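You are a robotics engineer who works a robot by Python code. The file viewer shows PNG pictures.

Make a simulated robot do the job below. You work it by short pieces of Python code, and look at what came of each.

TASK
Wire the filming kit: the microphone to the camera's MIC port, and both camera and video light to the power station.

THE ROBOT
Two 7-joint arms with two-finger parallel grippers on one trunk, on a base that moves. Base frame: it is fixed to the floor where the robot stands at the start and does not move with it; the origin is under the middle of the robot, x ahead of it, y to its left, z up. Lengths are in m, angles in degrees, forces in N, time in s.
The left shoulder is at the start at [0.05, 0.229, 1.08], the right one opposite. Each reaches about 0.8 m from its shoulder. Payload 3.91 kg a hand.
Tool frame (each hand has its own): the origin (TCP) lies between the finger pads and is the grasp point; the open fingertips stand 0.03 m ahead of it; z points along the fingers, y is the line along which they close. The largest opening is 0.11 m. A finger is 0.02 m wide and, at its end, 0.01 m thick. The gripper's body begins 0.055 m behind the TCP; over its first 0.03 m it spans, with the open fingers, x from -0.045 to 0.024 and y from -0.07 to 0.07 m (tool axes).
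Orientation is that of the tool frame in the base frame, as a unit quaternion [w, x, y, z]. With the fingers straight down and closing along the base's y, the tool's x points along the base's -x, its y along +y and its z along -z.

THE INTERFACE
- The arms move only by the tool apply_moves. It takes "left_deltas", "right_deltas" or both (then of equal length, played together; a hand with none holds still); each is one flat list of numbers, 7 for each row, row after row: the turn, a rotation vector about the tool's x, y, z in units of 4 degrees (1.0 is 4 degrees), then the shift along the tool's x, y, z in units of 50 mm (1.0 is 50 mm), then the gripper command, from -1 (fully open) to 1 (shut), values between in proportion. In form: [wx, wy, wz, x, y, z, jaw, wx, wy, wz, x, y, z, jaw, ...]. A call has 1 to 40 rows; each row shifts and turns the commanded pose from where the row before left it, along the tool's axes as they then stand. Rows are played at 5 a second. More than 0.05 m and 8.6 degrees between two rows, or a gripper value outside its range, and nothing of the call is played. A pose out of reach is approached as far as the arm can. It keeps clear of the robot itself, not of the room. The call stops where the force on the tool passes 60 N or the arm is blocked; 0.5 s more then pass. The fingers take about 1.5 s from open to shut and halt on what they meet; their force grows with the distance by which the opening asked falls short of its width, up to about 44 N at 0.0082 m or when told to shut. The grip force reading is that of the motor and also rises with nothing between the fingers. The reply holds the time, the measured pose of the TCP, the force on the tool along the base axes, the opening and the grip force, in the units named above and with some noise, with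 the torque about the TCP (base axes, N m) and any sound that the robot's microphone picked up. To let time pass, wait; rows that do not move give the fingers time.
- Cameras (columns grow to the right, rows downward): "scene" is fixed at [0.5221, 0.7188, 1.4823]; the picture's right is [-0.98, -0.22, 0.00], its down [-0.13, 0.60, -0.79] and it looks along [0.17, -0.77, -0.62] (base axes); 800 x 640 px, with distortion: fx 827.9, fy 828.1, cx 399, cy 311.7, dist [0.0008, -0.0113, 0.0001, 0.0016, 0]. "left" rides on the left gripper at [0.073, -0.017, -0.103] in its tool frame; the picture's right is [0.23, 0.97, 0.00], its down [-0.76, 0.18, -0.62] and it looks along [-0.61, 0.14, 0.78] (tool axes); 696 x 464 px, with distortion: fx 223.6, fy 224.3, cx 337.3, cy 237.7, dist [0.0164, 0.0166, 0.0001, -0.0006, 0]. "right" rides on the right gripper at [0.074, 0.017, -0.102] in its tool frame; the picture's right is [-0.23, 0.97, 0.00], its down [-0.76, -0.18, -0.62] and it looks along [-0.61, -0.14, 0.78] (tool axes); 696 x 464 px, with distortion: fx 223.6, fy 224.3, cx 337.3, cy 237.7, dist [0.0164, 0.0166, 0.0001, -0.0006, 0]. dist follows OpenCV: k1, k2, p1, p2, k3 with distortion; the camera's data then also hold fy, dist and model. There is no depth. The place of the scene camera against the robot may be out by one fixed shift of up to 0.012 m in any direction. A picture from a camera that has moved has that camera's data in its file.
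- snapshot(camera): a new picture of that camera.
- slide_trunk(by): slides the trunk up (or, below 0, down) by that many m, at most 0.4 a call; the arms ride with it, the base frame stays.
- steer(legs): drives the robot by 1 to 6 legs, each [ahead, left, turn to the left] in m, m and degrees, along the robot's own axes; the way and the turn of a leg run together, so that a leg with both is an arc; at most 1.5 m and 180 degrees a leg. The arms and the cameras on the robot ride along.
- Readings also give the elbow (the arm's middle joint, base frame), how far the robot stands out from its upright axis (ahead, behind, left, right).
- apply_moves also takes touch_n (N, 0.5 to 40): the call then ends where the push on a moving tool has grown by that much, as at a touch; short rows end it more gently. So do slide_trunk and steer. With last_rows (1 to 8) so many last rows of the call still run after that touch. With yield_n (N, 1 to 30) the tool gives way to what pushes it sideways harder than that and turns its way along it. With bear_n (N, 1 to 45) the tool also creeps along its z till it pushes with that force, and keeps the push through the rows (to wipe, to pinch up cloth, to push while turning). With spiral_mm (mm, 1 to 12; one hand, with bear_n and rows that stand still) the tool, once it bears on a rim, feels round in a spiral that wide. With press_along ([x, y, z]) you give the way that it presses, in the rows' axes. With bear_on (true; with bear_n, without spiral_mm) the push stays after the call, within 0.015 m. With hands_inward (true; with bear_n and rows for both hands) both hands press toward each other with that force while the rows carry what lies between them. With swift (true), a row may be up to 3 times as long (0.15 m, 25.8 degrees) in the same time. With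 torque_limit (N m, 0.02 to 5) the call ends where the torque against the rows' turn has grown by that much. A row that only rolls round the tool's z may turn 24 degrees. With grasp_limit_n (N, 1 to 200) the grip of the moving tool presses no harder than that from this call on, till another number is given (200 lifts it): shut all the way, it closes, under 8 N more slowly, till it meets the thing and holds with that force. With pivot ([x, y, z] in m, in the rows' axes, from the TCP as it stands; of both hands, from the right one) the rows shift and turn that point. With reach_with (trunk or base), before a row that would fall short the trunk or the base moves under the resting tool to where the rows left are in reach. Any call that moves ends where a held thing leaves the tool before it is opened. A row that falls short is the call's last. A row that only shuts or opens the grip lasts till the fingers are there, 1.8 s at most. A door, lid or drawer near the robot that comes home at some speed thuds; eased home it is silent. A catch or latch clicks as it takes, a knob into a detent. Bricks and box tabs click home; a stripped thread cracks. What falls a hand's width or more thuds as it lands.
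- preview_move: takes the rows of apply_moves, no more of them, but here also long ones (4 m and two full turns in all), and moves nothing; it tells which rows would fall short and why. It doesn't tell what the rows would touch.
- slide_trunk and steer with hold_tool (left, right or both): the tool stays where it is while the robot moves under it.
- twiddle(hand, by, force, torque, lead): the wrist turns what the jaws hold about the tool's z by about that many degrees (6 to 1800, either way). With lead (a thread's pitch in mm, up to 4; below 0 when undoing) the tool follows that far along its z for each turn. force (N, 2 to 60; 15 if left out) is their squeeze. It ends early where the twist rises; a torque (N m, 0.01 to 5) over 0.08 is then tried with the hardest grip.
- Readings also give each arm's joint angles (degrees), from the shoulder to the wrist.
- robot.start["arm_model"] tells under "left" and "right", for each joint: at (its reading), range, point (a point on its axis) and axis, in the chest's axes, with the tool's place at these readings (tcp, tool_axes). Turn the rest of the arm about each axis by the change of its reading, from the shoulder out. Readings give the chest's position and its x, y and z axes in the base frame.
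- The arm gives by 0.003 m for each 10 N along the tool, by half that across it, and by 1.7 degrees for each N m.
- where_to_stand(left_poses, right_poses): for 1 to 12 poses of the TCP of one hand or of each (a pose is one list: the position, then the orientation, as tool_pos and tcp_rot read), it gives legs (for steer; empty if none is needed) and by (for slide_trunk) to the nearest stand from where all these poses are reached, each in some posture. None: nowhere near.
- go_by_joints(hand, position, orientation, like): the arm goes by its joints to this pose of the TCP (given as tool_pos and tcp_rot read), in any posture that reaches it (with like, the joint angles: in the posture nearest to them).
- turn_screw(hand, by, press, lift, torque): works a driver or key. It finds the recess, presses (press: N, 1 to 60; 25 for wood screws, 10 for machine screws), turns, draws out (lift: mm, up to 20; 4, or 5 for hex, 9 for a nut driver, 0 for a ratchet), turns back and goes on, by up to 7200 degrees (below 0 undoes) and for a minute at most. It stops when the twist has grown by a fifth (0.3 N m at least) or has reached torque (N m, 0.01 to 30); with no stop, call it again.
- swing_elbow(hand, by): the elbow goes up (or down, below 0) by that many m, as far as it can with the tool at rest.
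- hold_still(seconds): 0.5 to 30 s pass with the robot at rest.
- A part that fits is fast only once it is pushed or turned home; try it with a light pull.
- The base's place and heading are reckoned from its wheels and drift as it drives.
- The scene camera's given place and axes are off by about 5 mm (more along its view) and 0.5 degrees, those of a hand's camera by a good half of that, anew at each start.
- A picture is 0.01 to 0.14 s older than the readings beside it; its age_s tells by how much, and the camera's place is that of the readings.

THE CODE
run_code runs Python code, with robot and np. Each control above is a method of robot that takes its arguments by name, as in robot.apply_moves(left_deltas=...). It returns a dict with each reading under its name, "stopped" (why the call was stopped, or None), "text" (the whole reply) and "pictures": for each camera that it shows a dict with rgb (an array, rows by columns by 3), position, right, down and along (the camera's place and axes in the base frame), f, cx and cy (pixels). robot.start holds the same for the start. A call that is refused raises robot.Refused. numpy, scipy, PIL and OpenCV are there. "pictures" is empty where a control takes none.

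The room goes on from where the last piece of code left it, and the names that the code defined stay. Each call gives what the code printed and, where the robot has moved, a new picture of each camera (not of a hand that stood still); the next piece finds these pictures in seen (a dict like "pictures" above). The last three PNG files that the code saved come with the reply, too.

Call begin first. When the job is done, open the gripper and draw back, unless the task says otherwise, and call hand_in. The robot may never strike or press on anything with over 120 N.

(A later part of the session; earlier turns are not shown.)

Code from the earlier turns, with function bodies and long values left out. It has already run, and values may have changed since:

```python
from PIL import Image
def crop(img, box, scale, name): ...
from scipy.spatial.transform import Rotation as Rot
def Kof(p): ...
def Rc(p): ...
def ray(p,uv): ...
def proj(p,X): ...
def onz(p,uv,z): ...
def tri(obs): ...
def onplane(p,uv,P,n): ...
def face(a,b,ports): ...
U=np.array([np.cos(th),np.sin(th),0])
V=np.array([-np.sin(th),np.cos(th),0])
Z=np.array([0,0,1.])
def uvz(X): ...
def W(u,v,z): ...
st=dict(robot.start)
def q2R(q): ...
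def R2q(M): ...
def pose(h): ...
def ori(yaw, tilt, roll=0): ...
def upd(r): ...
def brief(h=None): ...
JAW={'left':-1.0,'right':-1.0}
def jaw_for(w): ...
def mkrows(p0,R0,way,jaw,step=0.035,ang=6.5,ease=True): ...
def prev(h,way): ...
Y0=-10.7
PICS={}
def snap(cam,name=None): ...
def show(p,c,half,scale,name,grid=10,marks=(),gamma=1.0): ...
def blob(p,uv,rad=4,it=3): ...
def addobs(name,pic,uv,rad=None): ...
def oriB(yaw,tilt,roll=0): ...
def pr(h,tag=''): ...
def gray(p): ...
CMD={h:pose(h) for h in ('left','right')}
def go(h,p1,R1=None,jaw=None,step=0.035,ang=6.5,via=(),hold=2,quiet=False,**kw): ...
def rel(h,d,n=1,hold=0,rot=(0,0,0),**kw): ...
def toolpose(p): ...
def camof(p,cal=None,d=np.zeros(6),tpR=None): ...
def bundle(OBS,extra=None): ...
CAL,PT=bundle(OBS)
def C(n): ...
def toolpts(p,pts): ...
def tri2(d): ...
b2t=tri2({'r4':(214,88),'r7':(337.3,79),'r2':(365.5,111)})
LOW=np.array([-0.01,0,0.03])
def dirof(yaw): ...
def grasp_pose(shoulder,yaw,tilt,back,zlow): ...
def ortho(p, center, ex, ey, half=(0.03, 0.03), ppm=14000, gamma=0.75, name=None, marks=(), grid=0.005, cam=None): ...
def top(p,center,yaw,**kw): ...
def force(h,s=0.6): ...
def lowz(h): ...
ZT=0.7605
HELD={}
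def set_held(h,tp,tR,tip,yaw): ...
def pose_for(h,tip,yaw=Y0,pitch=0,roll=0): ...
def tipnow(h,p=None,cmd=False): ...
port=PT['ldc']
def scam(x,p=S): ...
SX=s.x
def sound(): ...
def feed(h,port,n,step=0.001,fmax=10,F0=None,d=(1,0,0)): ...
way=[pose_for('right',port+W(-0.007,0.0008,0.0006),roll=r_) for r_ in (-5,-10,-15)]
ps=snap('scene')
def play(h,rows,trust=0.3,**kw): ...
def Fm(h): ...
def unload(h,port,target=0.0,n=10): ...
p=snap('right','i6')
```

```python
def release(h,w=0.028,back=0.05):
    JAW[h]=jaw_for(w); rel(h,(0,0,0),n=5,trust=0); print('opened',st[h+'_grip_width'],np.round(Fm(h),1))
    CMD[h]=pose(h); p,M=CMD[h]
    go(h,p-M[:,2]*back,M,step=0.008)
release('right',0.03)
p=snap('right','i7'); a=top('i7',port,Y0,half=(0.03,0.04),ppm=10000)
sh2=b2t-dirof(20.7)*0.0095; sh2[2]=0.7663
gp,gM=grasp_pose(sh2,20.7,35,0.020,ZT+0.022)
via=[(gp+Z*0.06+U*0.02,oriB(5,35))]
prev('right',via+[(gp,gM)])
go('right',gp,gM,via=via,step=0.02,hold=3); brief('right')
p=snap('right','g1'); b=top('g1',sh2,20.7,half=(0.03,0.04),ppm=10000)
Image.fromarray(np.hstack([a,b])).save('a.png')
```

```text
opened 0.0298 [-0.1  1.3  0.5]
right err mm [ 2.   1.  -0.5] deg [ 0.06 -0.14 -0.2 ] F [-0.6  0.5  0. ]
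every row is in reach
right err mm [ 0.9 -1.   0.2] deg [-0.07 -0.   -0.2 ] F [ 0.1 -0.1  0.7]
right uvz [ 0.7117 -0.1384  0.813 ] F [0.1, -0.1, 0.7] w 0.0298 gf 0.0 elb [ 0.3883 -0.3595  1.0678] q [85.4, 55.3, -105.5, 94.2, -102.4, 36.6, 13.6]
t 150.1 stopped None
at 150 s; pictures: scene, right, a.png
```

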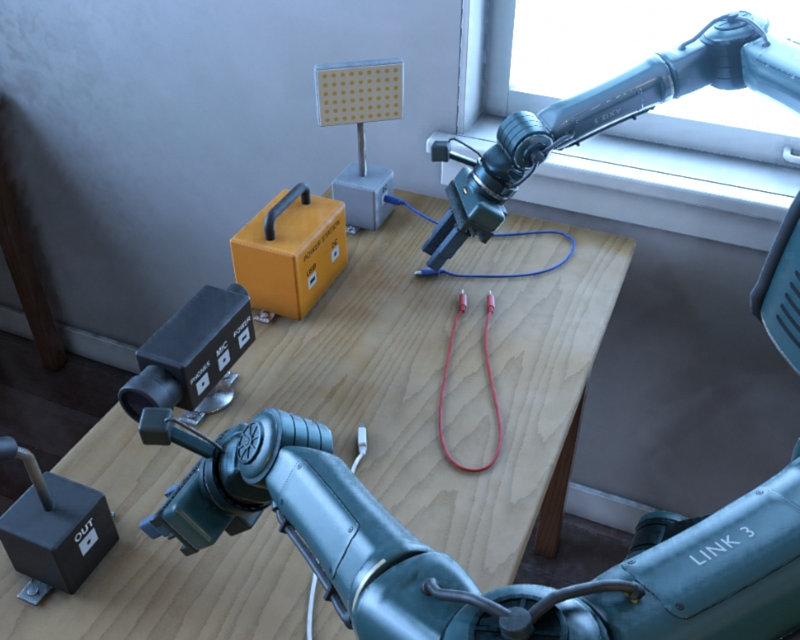

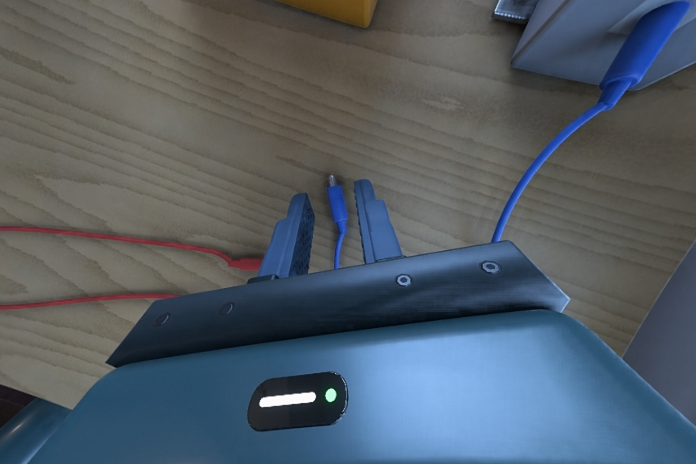

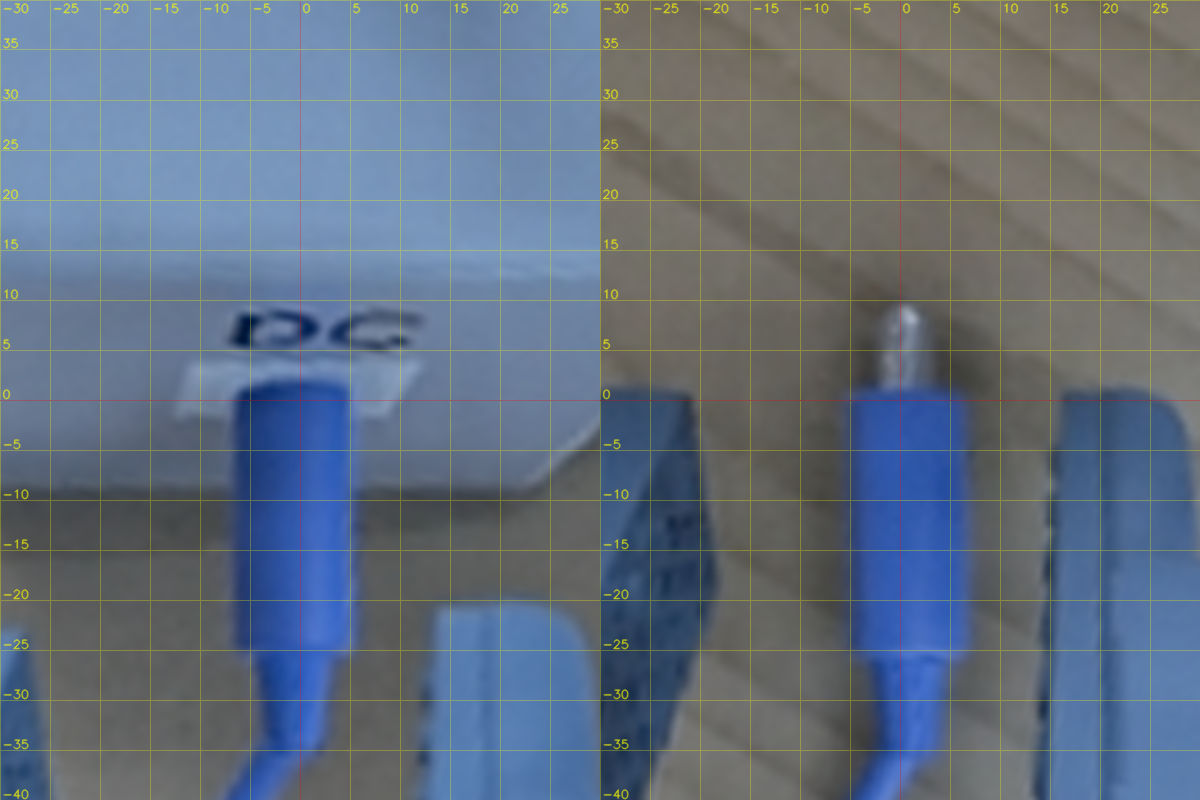

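```python
def pick(h,sh,yaw,tilt,back,tiplen,zc=0.0008,limit=38):
    gp,gM=grasp_pose(sh,yaw,tilt,back,ZT+0.004)
    go(h,gp,gM,step=0.006,hold=3); rel(h,(0,0,-0.0001),hold=3)
    # finish to the wanted height
    gp,gM=grasp_pose(sh,yaw,tilt,back,ZT+zc)
    go(h,gp,gM,step=0.0015,hold=3); print('low',round(lowz(h)*1000,1),'cmd',round((CMD[h][0]+CMD[h][1]@LOW)[2]*1000,1))
    JAW[h]=1.0
    rel(h,(0,0,0),n=6,grasp_limit_n=limit,trust=0); brief(h)
    p=snap(h,'g3'); tp,tR=toolpose(p); tp=(tp+CMD[h][0])/2
    d=dirof(yaw); s=np.array(sh); lat=np.cross(Z,d); s=s+lat*((tp-s)@lat)
    set_held(h,tp,tR,s+d*tiplen,yaw); print('tip in tool',HELD[h][0]*1000,'low',round((tp+tR@LOW)[2]*1000,1))
    rel(h,(0,0,0.04),n=6,hold=3); brief(h)
def heldview(h,name='g4',**kw):
    p=snap(h,name); tp,tR=toolpose(p); A=tR@HELD[h][1]
    return ortho(name,tipnow(h,p),-A[:,1],A[:,0],**kw)
sh2=sh2+np.cross(dirof(20.7),Z)*0.0007
pick('right',sh2,20.7,35,0.020,0.0095)
a=heldview('right',half=(0.02,0.02),ppm=18000)
port=PT['pdc']
w1=pose_for('right',port-U*0.03+Z*0.003); w2=pose_for('right',port-U*0.005)
prev('right',[w1,w2])
go('right',*w2,via=[w1],step=0.01,ang=4,hold=3); brief('right')
p=snap('right','i1'); print('tip-port',np.round(uvz(tipnow('right',p)-port)*1000,1))
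b=top('i1',port,Y0,half=(0.02,0.02),ppm=18000,marks=[tipnow('right',p)])
Image.fromarray(np.hstack([a,b])).save('a.png')
ps=snap('scene'); ortho(ps,port,-U,Z,cam=scam(SX,ps),name='b.png',half=(0.02,0.02),marks=[tipnow('right',p)]);
```

```text
right err mm [2.6 0.1 0.6] deg [-0.07 -0.   -0.2 ] F [ 0.2  0.1 -0.1]
right err mm [-0.8 -0.4  0.6] deg [-0.07 -0.   -0.2 ] F [ 0.1 -0.7  0.1]
low 761.9 cmd 761.5
right uvz [ 0.7111 -0.1389  0.7932] F [0.1, 0.2, 0.3] w 0.0105 gf 31.0 elb [ 0.3904 -0.3583  1.0604] q [82.9, 54.6, -105.8, 92.5, -103.2, 34.2, 12.8]
t 155.8 stopped None
tip in tool [17.5574  0.2424 43.589 ] low 761.6
right uvz [ 0.7113 -0.137   0.8326] F [0.0, 0.2, 0.4] w 0.0105 gf 30.9 elb [ 0.3856 -0.3629  1.0673] q [88.1, 56.7, -103.8, 96.1, -99.9, 40.2, 12.2]
t 157.7 stopped None
every row is in reach
right err mm [-1.   0.6 -1.9] deg [0.19 0.14 0.11] F [ 1.2  0.  -0.8]
right uvz [ 0.8021 -0.0677  0.8281] F [1.2, -0.2, -0.8] w 0.0105 gf 31.4 elb [ 0.4691 -0.2594  1.0568] q [85.5, 31.0, -101.0, 75.2, -119.8, 53.3, 57.1]
t 161.0 stopped None
tip-port [-6.1  0.6 -2.1]
at 161 s; pictures: scene, right, a.png, b.png
```

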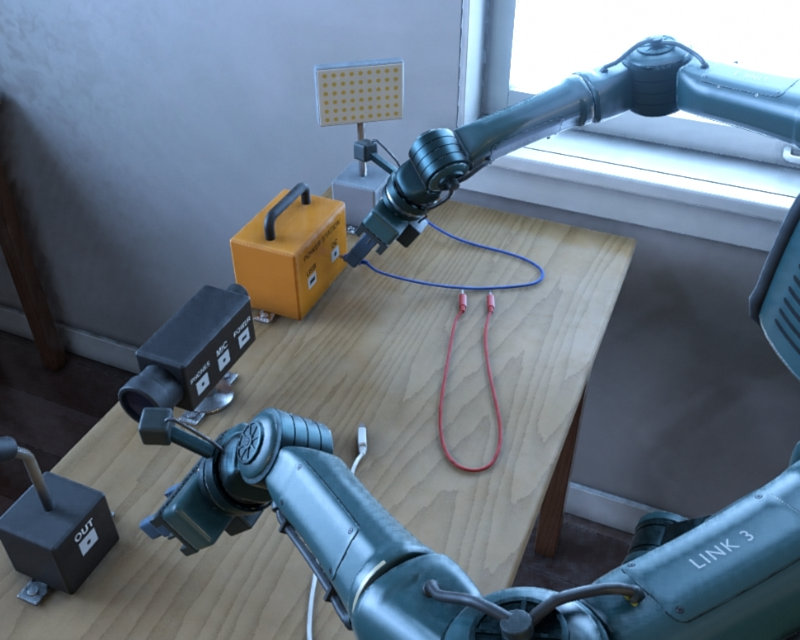

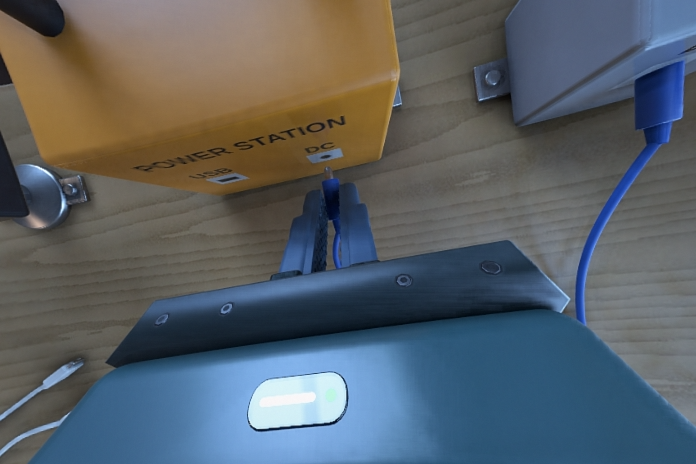

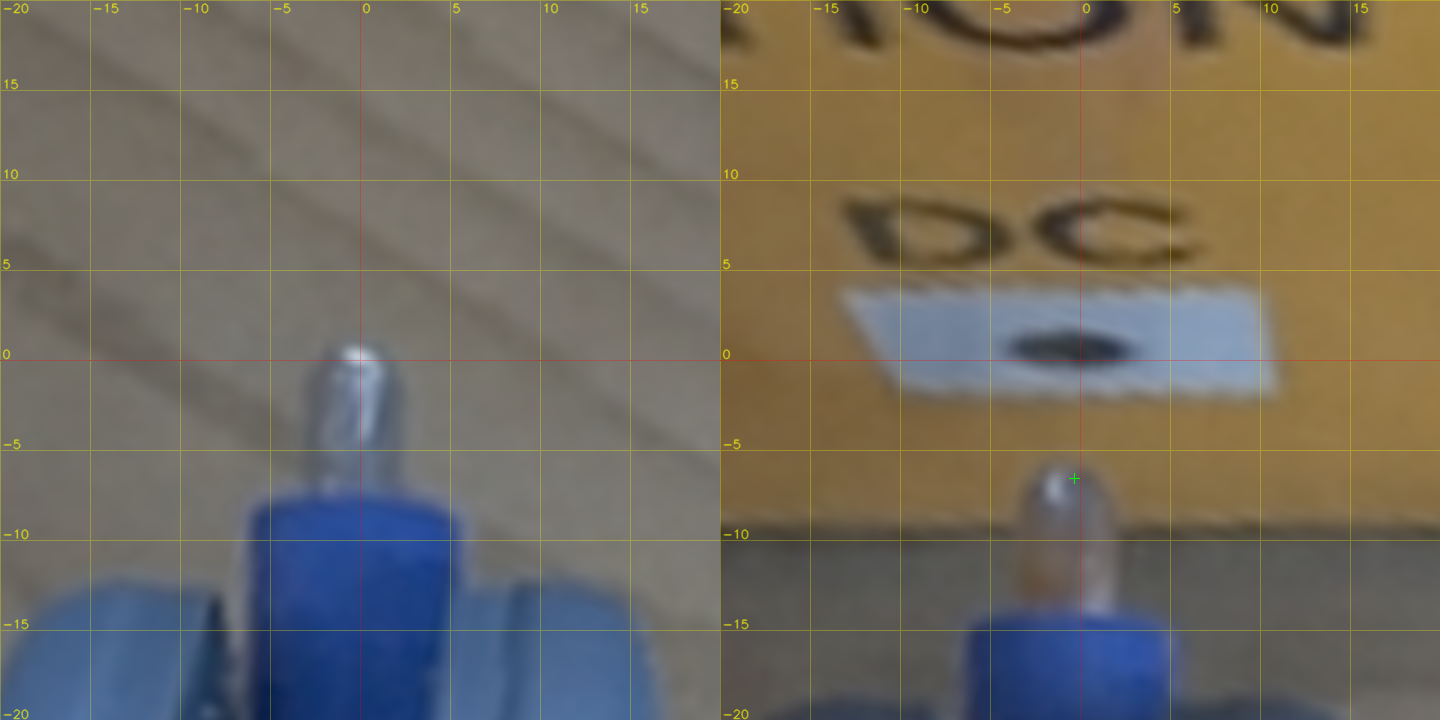

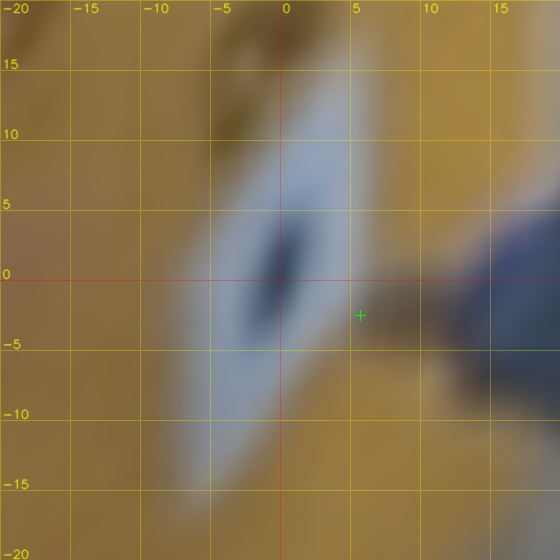

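```python
def feed(h,port,n,step=0.001,fmax=10,flat=6,after_snap=16):
    snapped=False
    for i in range(n):
        r=rel(h,(step,0,0),hold=3,trust=0); F=Fm(h)
        print('cmd',np.round(uvz(tipnow(h,cmd=True)-port)*1000,1),'read',np.round(uvz(tipnow(h)-port)*1000,1),'F',np.round(F,1),'T',np.round(uvz(np.array(st[h+'_torque'])),2))
        snapped|=bool(sound())
        dep=uvz(tipnow(h)-port)[0]
        if r['stopped'] or -F[0]>fmax or np.abs(F[1:]).max()>flat or (snapped and -F[0]>after_snap) or (dep<0.0022 and -F[0]>6.5): break
    return snapped
rel('right',(0.002,0,0.0021),n=2,hold=3,trust=0)
p=snap('right','i2'); print('tip-port',np.round(uvz(tipnow('right',p)-port)*1000,1))
print(feed('right',port,24,fmax=20))
p=snap('right','i5'); top('i5',port,Y0,half=(0.02,0.02),ppm=18000,name='a.png',marks=[tipnow('right',p)]);
```

```text
tip-port [-3.5 -1.1  1. ]
cmd [-2.3  0.2  1.5] read [-0.8  0.1  2.5] F [0.2 0.4 0.2] T [-0.02 -0.01 -0.02]
cmd [-1.3  0.2  1.5] read [-0.7 -0.   2.5] F [ 1.2 -0.7  0.7] T [-0.02  0.02  0.01]
cmd [-0.3  0.2  1.5] read [-0.  -0.1  1. ] F [ 0.1 -0.7 -0.2] T [ 0.01 -0.03 -0.01]
cmd [0.7 0.2 1.5] read [-0.2 -1.1  0.9] F [-0.4  0.3 -1.3] T [ 0.02  0.06 -0.02]
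cmd [1.7 0.2 1.5] read [ 0.4 -1.2  1.1] F [-2.2 -0.6 -0.8] T [-0.05  0.07 -0.01]
cmd [2.7 0.2 1.5] read [ 0.5 -0.1  1.4] F [-2.7 -0.5 -0.4] T [-0.01  0.11  0.02]
cmd [3.7 0.2 1.5] read [1.8 1.1 0.5] F [-3.2 -0.3  0. ] T [-0.    0.07 -0.05]
cmd [4.7 0.2 1.5] read [1.8 1.1 0.5] F [-4.1 -0.1 -1.4] T [ 0.01  0.07 -0.03]
cmd [5.7 0.2 1.5] read [1.8 0.9 2.5] F [-4.5  0.4 -0.6] T [ 0.02  0.16 -0.02]
cmd [6.7 0.2 1.5] read [3.7 0.7 0.2] F [-5.9 -1.1  0.5] T [-0.02  0.13 -0.06]
cmd [7.7 0.2 1.5] read [4.2 0.8 0.2] F [-7.5 -0.3  0.1] T [0.02 0.22 0.  ]
cmd [8.7 0.2 1.5] read [ 5.1 -0.6  1.4] F [-8.6 -0.1 -0.1] T [-0.02  0.25 -0.01]
cmd [9.7 0.2 1.5] read [ 5.6 -0.5  1.1] F [-10.4   0.1   0.6] T [-0.01  0.27  0.  ]
cmd [10.7  0.2  1.5] read [ 5.8 -0.5  1. ] F [-11.7  -0.6   1.4] T [0.04 0.28 0.  ]
cmd [11.7  0.2  1.5] read [ 8.  -0.3  2.1] F [-8.9  0.3 -0.2] T [-0.02  0.21 -0.02]
   SOUND ['heard: snap']
cmd [12.7  0.2  1.5] read [ 8.6 -0.3  2.1] F [-9.2  0.6  0. ] T [-0.02  0.24 -0.03]
cmd [13.7  0.2  1.5] read [9.7 0.8 0.7] F [-9.8 -0.2  1. ] T [-0.    0.22  0.  ]
cmd [14.7  0.2  1.5] read [9.9 0.8 0.7] F [-14.1  -1.4   2.1] T [-0.    0.29 -0.08]
cmd [15.7  0.2  1.5] read [9.8 0.8 0.5] F [-18.   -1.1   0.6] T [-0.06  0.35 -0.01]
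True
at 179 s; pictures: scene, right, a.png
```

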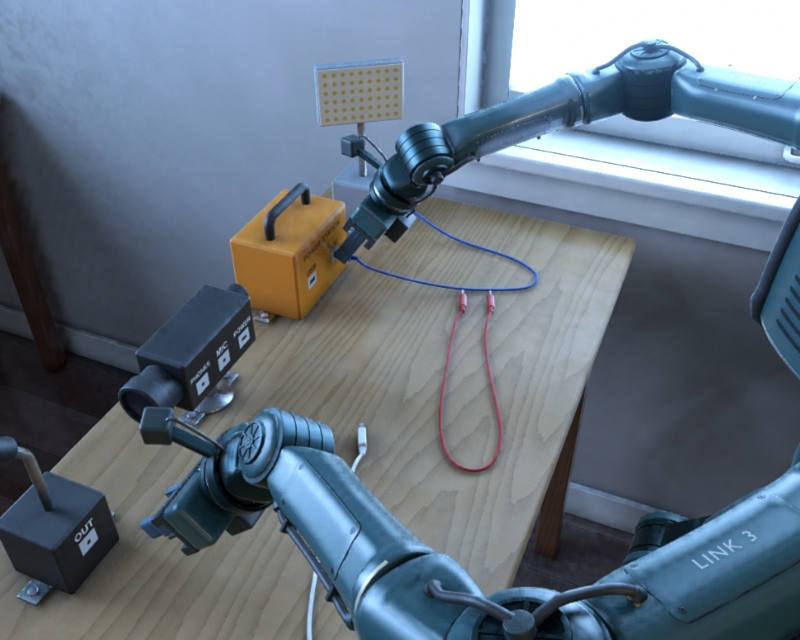

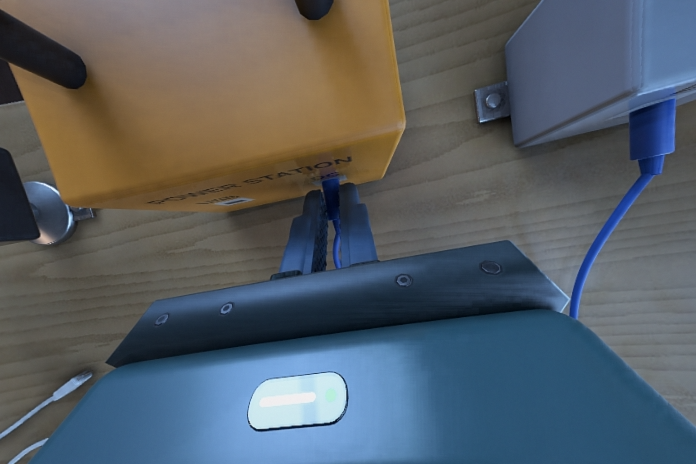

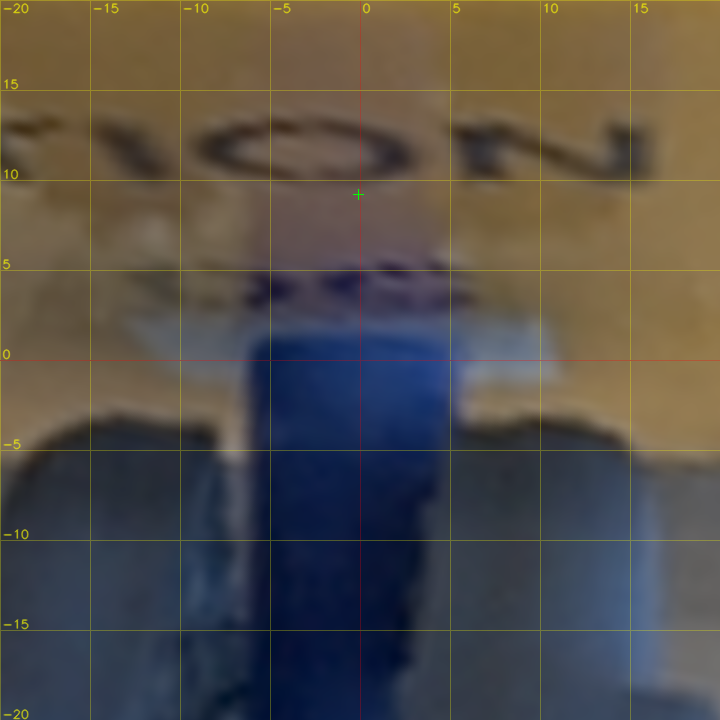

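```python
def finish(h,port,w=0.028,back=0.05):
    unload(h,port,0.0)
    print('pull'); unload(h,port,2.5,n=3)
    print('back'); unload(h,port,-0.5,n=3)
    release(h,w,back)
finish('right',port)
go('right',W(0.70,-0.08,0.90),oriB(Y0,30)); p=snap('right','r11')
SC=scam(SX)
wC=onz(SC,(327.5,441),0.764); wA=onz(SC,(362,439),0.764); print(uvz(wC),uvz(wA))
mid=(wC+wA)/2
gp,gM=grasp_pose(mid,-84,30,0.0,ZT+0.05)
via=[(W(0.72,0.36,0.88),oriB(-30,35))]
prev('left',via+[(gp,gM)])
```

```text
read [9.9 0.9 0.5] F [-12.4  -0.    0.5]
read [9.8 0.9 0.5] F [-3.   0.4 -0.7]
read [9.8 0.9 0.5] F [ 0.2  0.5 -1.7]
pull
read [9.9 0.9 0.6] F [ 0.1 -1.2 -0.3]
read [9.6 0.6 1.9] F [ 2.6 -0.  -0.1]
back
read [9.5 0.5 1.9] F [ 0.6 -0.5 -0.4]
read [9.6 0.4 1.9] F [-2.8 -0.6  0.5]
read [9.7 0.4 1.9] F [-0.6 -0.3  0. ]
opened 0.0277 [-0.8 -0.9 -0.8]
right err mm [-1.  -0.  -0.4] deg [ 0.11 -0.01  0.03] F [-0.6 -0.9 -0.7]
right err mm [1.1 0.1 0.2] deg [-0.04 -0.27  0.12] F [ 0.7 -0.6 -0.4]
[0.71   0.2279 0.764 ] [0.6744 0.2093 0.764 ]
every row is in reach
at 193 s; pictures: scene, right
```

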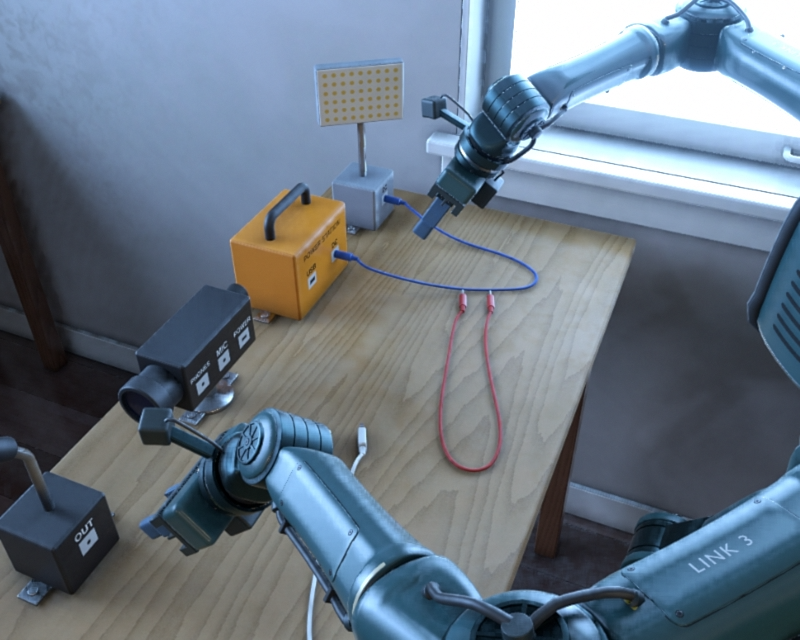

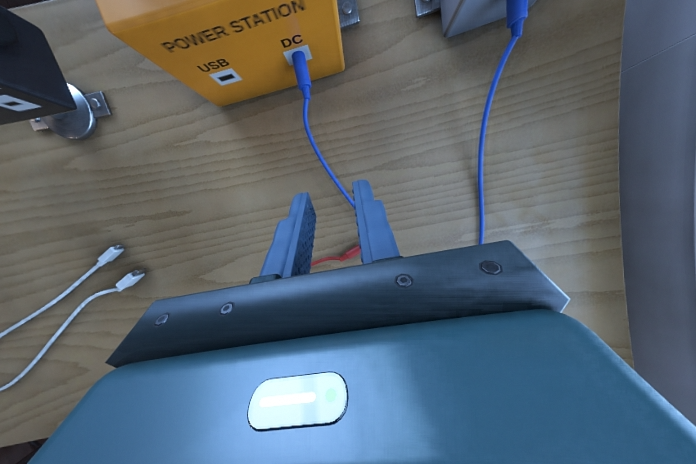

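```python
JAW['left']=jaw_for(0.07)
go('left',gp,gM,via=via,step=0.025,hold=3); brief('left')
p=snap('left','w1'); top('w1',mid,-84,half=(0.045,0.04),ppm=12000,name='a.png',gamma=1.2);
```

```text
left err mm [-0.1 -0.4 -1.3] deg [-0.12  0.02  0.04] F [ 0.2 -1.2 -0.2]
left uvz [0.6903 0.2243 0.8402] F [0.0, -1.2, -0.2] w 0.0701 gf 0.0 elb [0.4508 0.5222 1.057 ] q [84.6, 39.1, -95.9, 86.3, -78.2, 53.8, -31.6]
t 196.0 stopped None
at 196 s; pictures: scene, left, a.png
```

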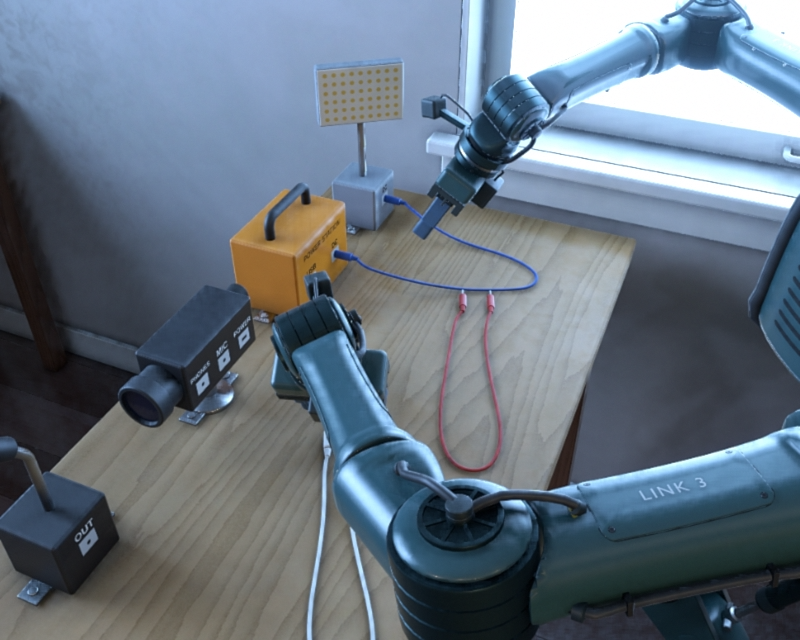

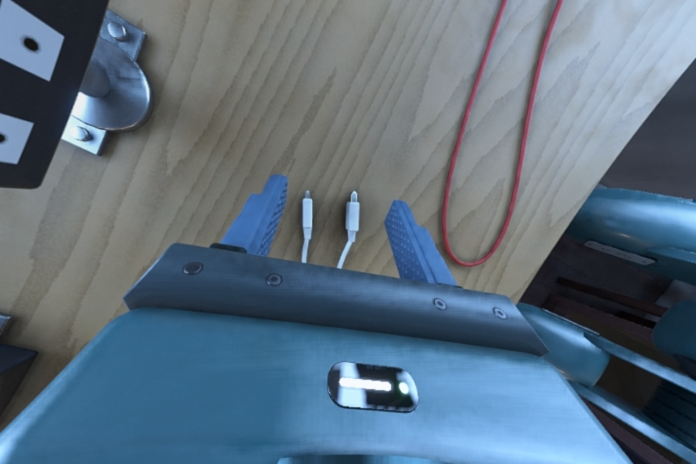

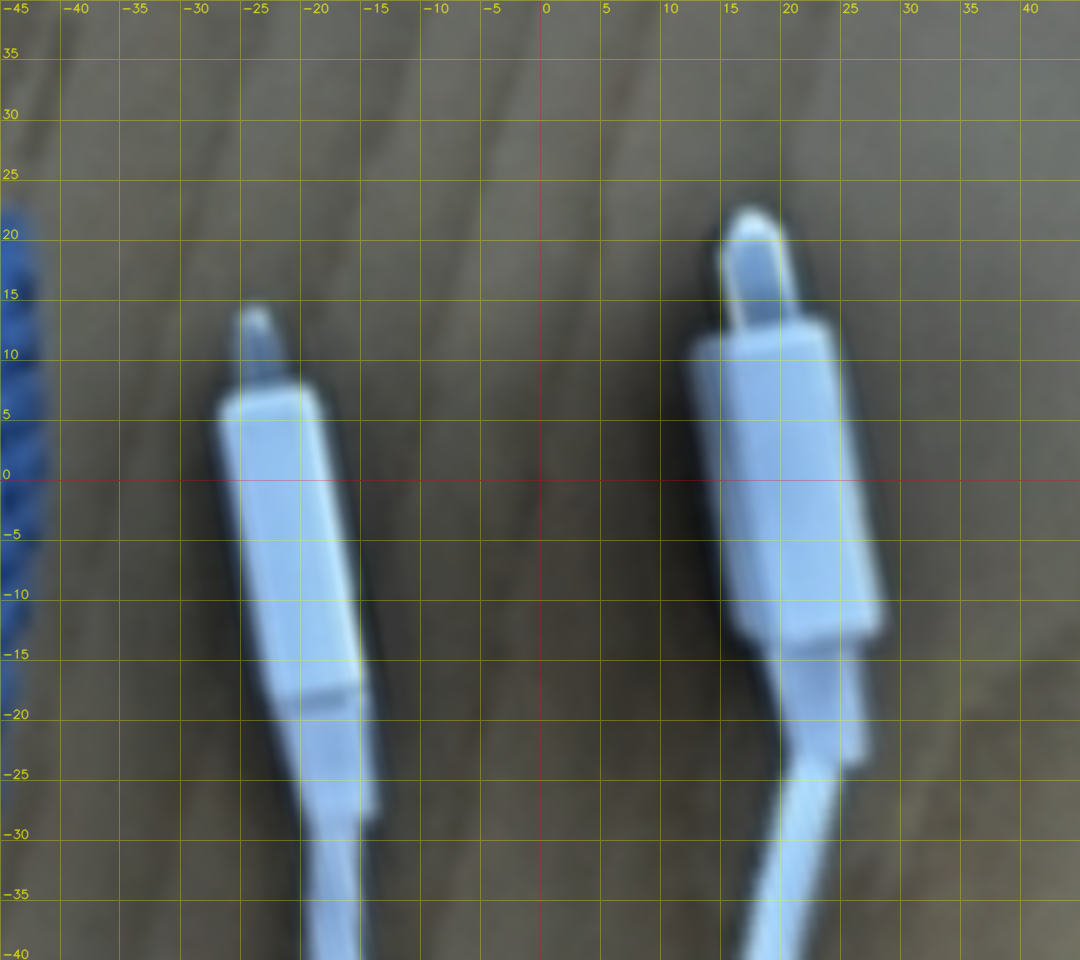

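```python
a=show(PICS['l1'],(260,85),(50,42),7,None,gamma=1.3)
b=show(PICS['r7'],(100,190),(50,42),7,None,gamma=1.0)
c=show(PICS['r6'],(585,21),(50,21),7,None,gamma=1.0)
d=show(PICS['l5'],(570,70),(50,21),7,None,gamma=1.0)
e=show(PICS['l4'],(72,154),(50,21),7,None,gamma=0.6)
f=show(PICS['r11'],(120,268),(50,21),7,None,gamma=1.0)
Image.fromarray(np.vstack([np.hstack([a,b]),np.hstack([c,d]),np.hstack([e,f])])).save('a.png')
a=ortho('l4',PT['pusb'],-V,Z,half=(0.015,0.012),ppm=20000,gamma=0.6); b=ortho('r5',PT['cpow'],-V,Z,half=(0.015,0.012),ppm=20000,gamma=0.6)
c=ortho('r3',PT['pdc'],-V,Z,half=(0.015,0.012),ppm=20000,gamma=0.6); d=ortho('l3',PT['cmic'],-V,Z,half=(0.015,0.012),ppm=20000,gamma=0.6)
Image.fromarray(np.vstack([np.hstack([a,b]),np.hstack([c,d])])).save('b.png')
```

```text
None origin (210, 43) scale 7
None origin (50, 148) scale 7
None origin (535, 0) scale 7
None origin (520, 49) scale 7
None origin (22, 133) scale 7
None origin (70, 247) scale 7
at 196 s; pictures: a.png, b.png
```

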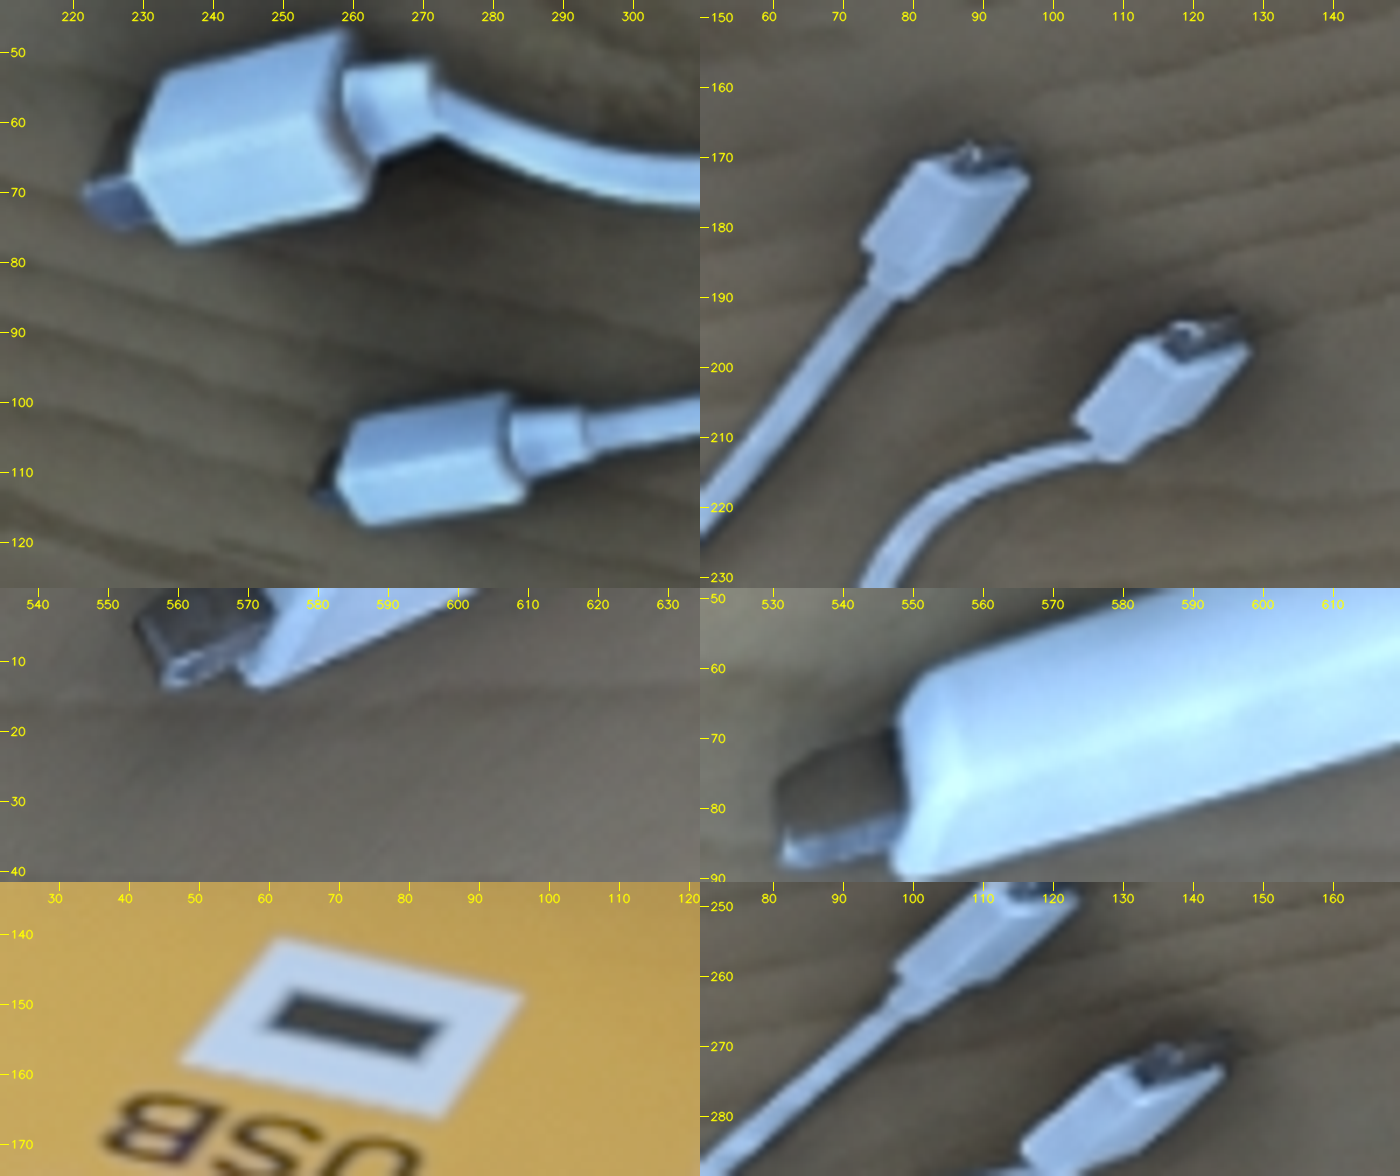

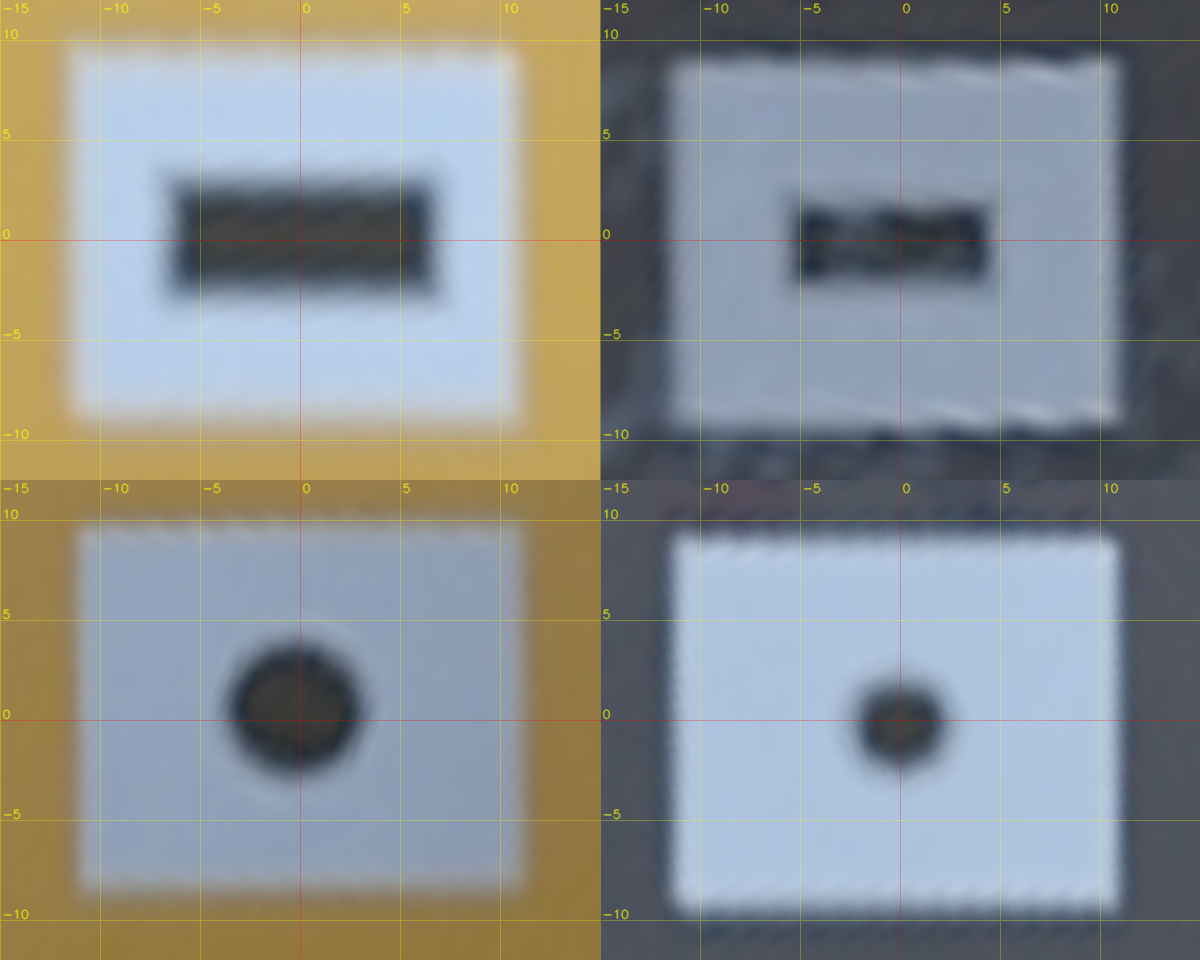

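```python
def fromtop(p,center,yaw,xy,z):
    d=dirof(yaw); Q=np.array(center)+np.cross(d,Z)*xy[0]/1000+d*xy[1]/1000
    o=C(p)['position']; return o+(Q-o)*(z-o[2])/(Q[2]-o[2])
Af=fromtop('w1',mid,-84,(20.0,12.7),ZT+0.017); Ar=fromtop('w1',mid,-84,(23.7,-13.3),ZT+0.017)
Cf=fromtop('w1',mid,-84,(-22.7,7.4),ZT+0.013); Cr=fromtop('w1',mid,-84,(-18.7,-17.8),ZT+0.013)
def head(a,b): d=a-b; return np.degrees(np.arctan2(d[1],d[0]))
print(uvz(Af),uvz(Ar),head(Af,Ar),uvz(Cf),uvz(Cr),head(Cf,Cr))
tp,tR=toolpose(PICS['w1'])
for uv in [(123,299),(548,354),(174,243),(509,296)]:
    print(uv,[np.round(tR.T@(onplane(C('w1'),uv,tp+tR[:,0]*x,tR[:,0])-tp)*1000,1) for x in (0.024,)])
yA=head(Af,Ar); Am=(Af+Ar)/2
M=oriB(yA,0); P=np.array([Am[0],Am[1],ZT+0.03+0.032])
JAW['left']=jaw_for(0.026)
go('left',P,M,step=0.015,hold=4); brief('left')
p=snap('left','w2')
a=top('w2',Am,yA,half=(0.02,0.03),ppm=14000,gamma=1.2); b=top('w1',Am,yA,half=(0.02,0.03),ppm=14000,gamma=1.2);c=top('l1',Am,yA,half=(0.02,0.03),ppm=14000,gamma=1.2)
Image.fromarray(np.hstack([a,b,c])).save('a.png')
```

```text
[0.679  0.2019 0.7775] [0.6687 0.2242 0.7775] -75.90075158982621 [0.7159 0.2181 0.7735] [0.7053 0.24   0.7735] -74.98067756861803
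(123, 299) [array([ 24. , -53.2, -75.7])]
(548, 354) [array([ 24. ,  52.5, -76.3])]
(174, 243) [array([ 24. , -53.3, -57.4])]
(509, 296) [array([ 24. ,  54.4, -57. ])]
left err mm [ 1.7 -0.   0.8] deg [ 0.11 -0.23  0.12] F [-0.4  0.6 -0.5]
left uvz [0.6756 0.213  0.8233] F [-0.3, 0.7, -0.5] w 0.0259 gf 0.0 elb [0.4934 0.4392 1.0966] q [93.2, 21.8, -107.9, 78.3, -83.8, 74.4, -9.6]
t 197.9 stopped None
at 198 s; pictures: scene, left, a.png
```

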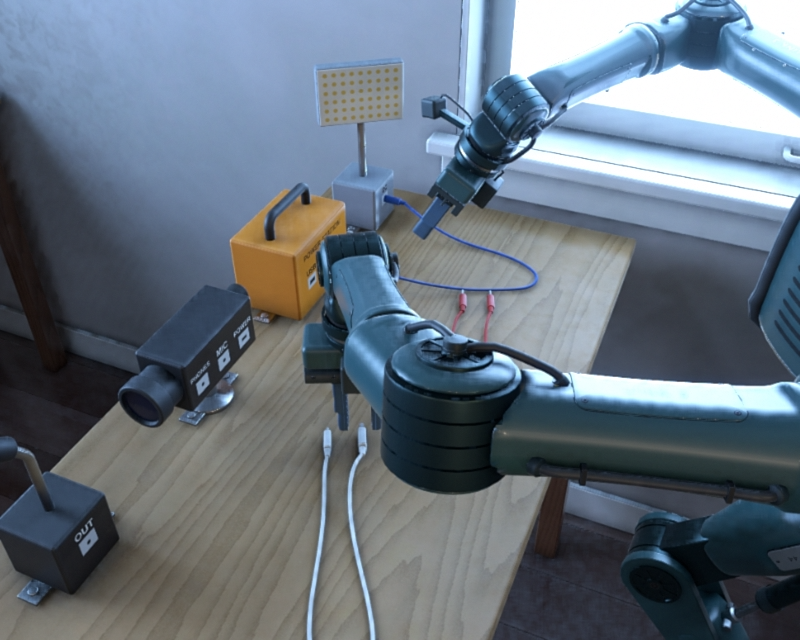

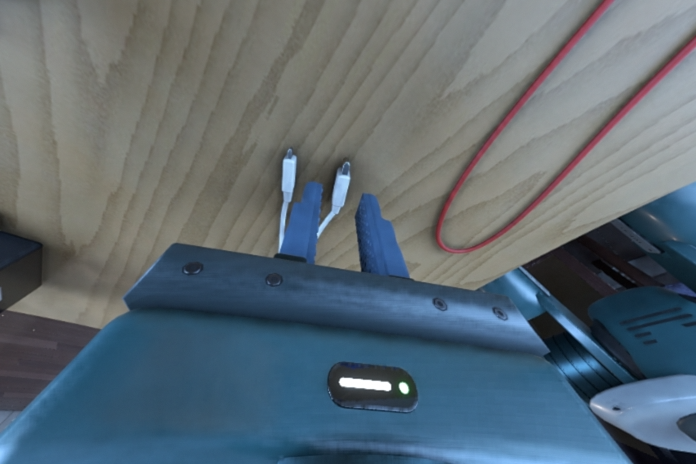

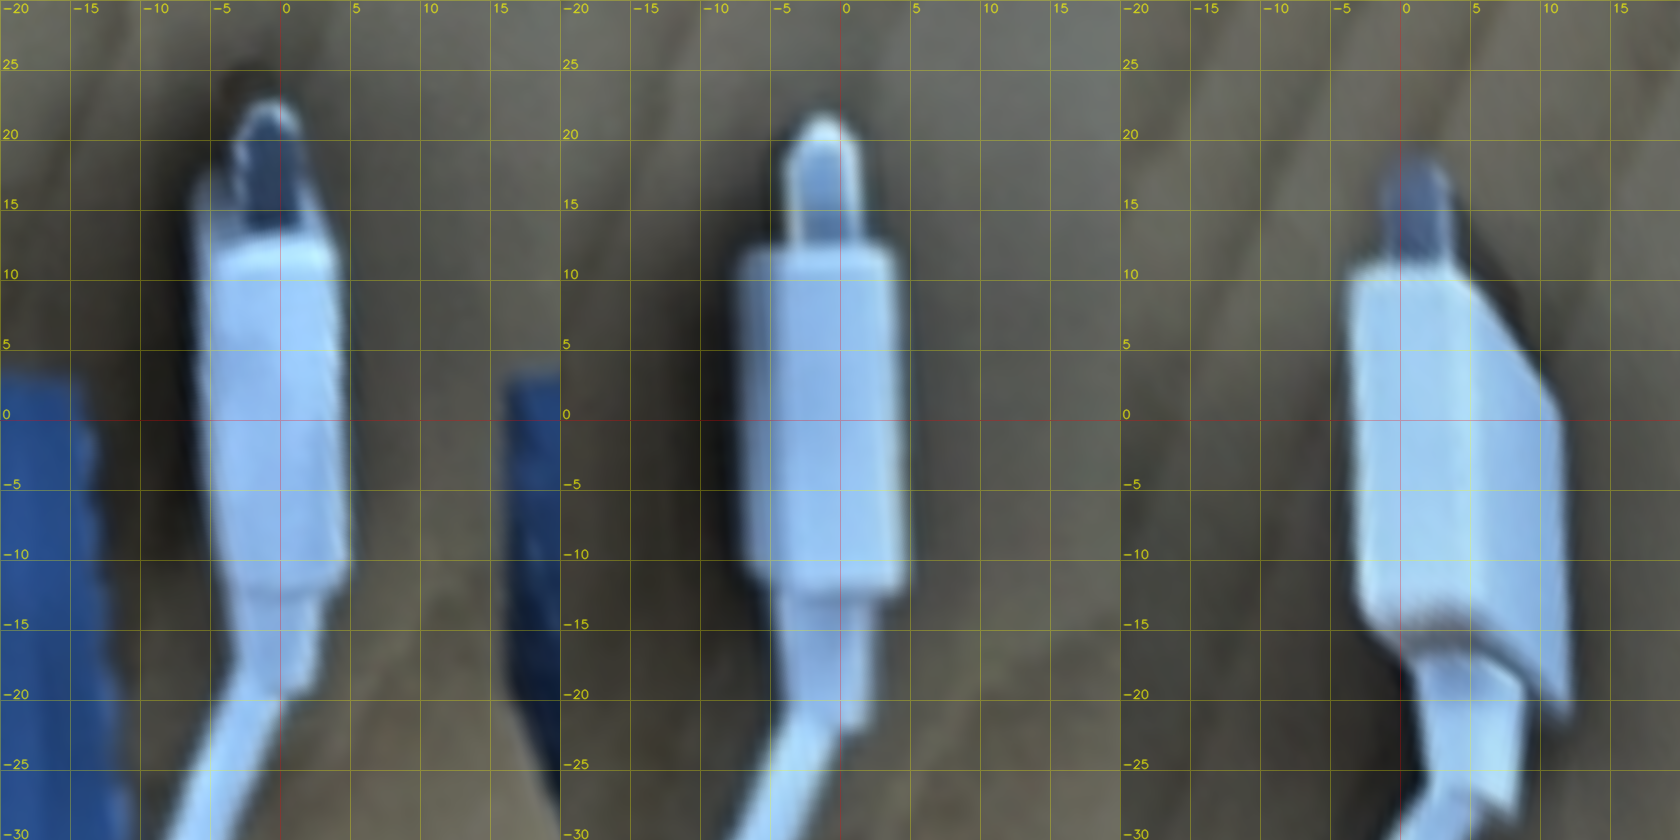

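```python
go('right',W(0.72,-0.17,0.89),oriB(Y0,30)); brief('right')
Ac=np.array([Am[0],Am[1],ZT+0.008])
M=oriB(yA,0); P=np.array([Am[0],Am[1],ZT+0.0105+0.03])
go('left',P+Z*0.003,M,step=0.006,hold=3); go('left',P,M,step=0.002,hold=3)
JAW['left']=1.0; rel('left',(0,0,0),n=6,grasp_limit_n=25,trust=0); brief('left')
p=snap('left','g3'); tp,tR=toolpose(p); print('fingertip above table',(tp[2]-0.03-ZT)*1000,(CMD['left'][0][2]-0.03-ZT)*1000)
Ac[:2]=tp[:2]
set_held('left',tp,tR,Ac,yA); print(HELD['left'][0]*1000)
rel('left',(0,0,0.015),n=4,hold=1)
spot=W(0.69,0.10,ZT+0.008)
w1=pose_for('left',spot+Z*0.02,yaw=-62); w2=pose_for('left',spot+Z*0.012,yaw=-62,roll=43)
prev('left',[w1,w2])
go('left',*w1,step=0.01); 
go('left',*w2,via=[pose_for('left',spot+Z*0.018,yaw=-62,roll=r_) for r_ in (10,20,30)],ang=4,hold=3); brief('left')
p=snap('left','g4'); a=heldview('left',half=(0.025,0.03),gamma=1.2,name='a.png') if False else None
show(p,(340,190),(60,60),7,'a.png',gamma=1.2);
```

```text
right err mm [-0.2 -0.9 -1.4] deg [-0.   -0.17  0.01] F [-1.2  0.3 -0.5]
right uvz [ 0.7198 -0.1709  0.8886] F [-1.1, 0.5, -0.5] w 0.0277 gf 0.0 elb [ 0.3909 -0.3563  1.0915] q [93.7, 54.7, -100.0, 97.7, -111.5, 61.7, 49.7]
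t 199.0 stopped None
left err mm [ 0.4  0.1 -1.2] deg [ 0.11 -0.23  0.12] F [-0.  -0.3  0.8]
left err mm [0.4 0.2 0.9] deg [ 0.11 -0.23  0.12] F [0.6 0.  0.8]
left uvz [0.6745 0.2133 0.802 ] F [0.3, 0.8, 0.7] w 0.0078 gf 29.7 elb [0.4935 0.4353 1.078 ] q [91.0, 21.4, -108.4, 77.2, -84.7, 72.7, -10.0]
t 204.0 stopped None
fingertip above table 11.9210900021256 10.769999999999946
[ 0.0695 -0.1587 33.9206]
every row is in reach
left err mm [-1.1  0.1 -1.4] deg [ 0.14 -0.1  -0.06] F [ 0.9 -0.2  0. ]
left err mm [1.3 0.4 0.2] deg [-0.05  0.18 -0.23] F [ 0.1 -0.1  0.1]
left uvz [0.6733 0.0859 0.8055] F [0.1, -0.1, 0.1] w 0.0078 gf 29.5 elb [0.4952 0.2568 1.0915] q [93.3, -12.7, -122.9, 70.2, -111.5, 83.8, 38.7]
t 212.4 stopped None
a.png origin (280, 130) scale 7
at 212 s; pictures: scene, right, left, a.png
```

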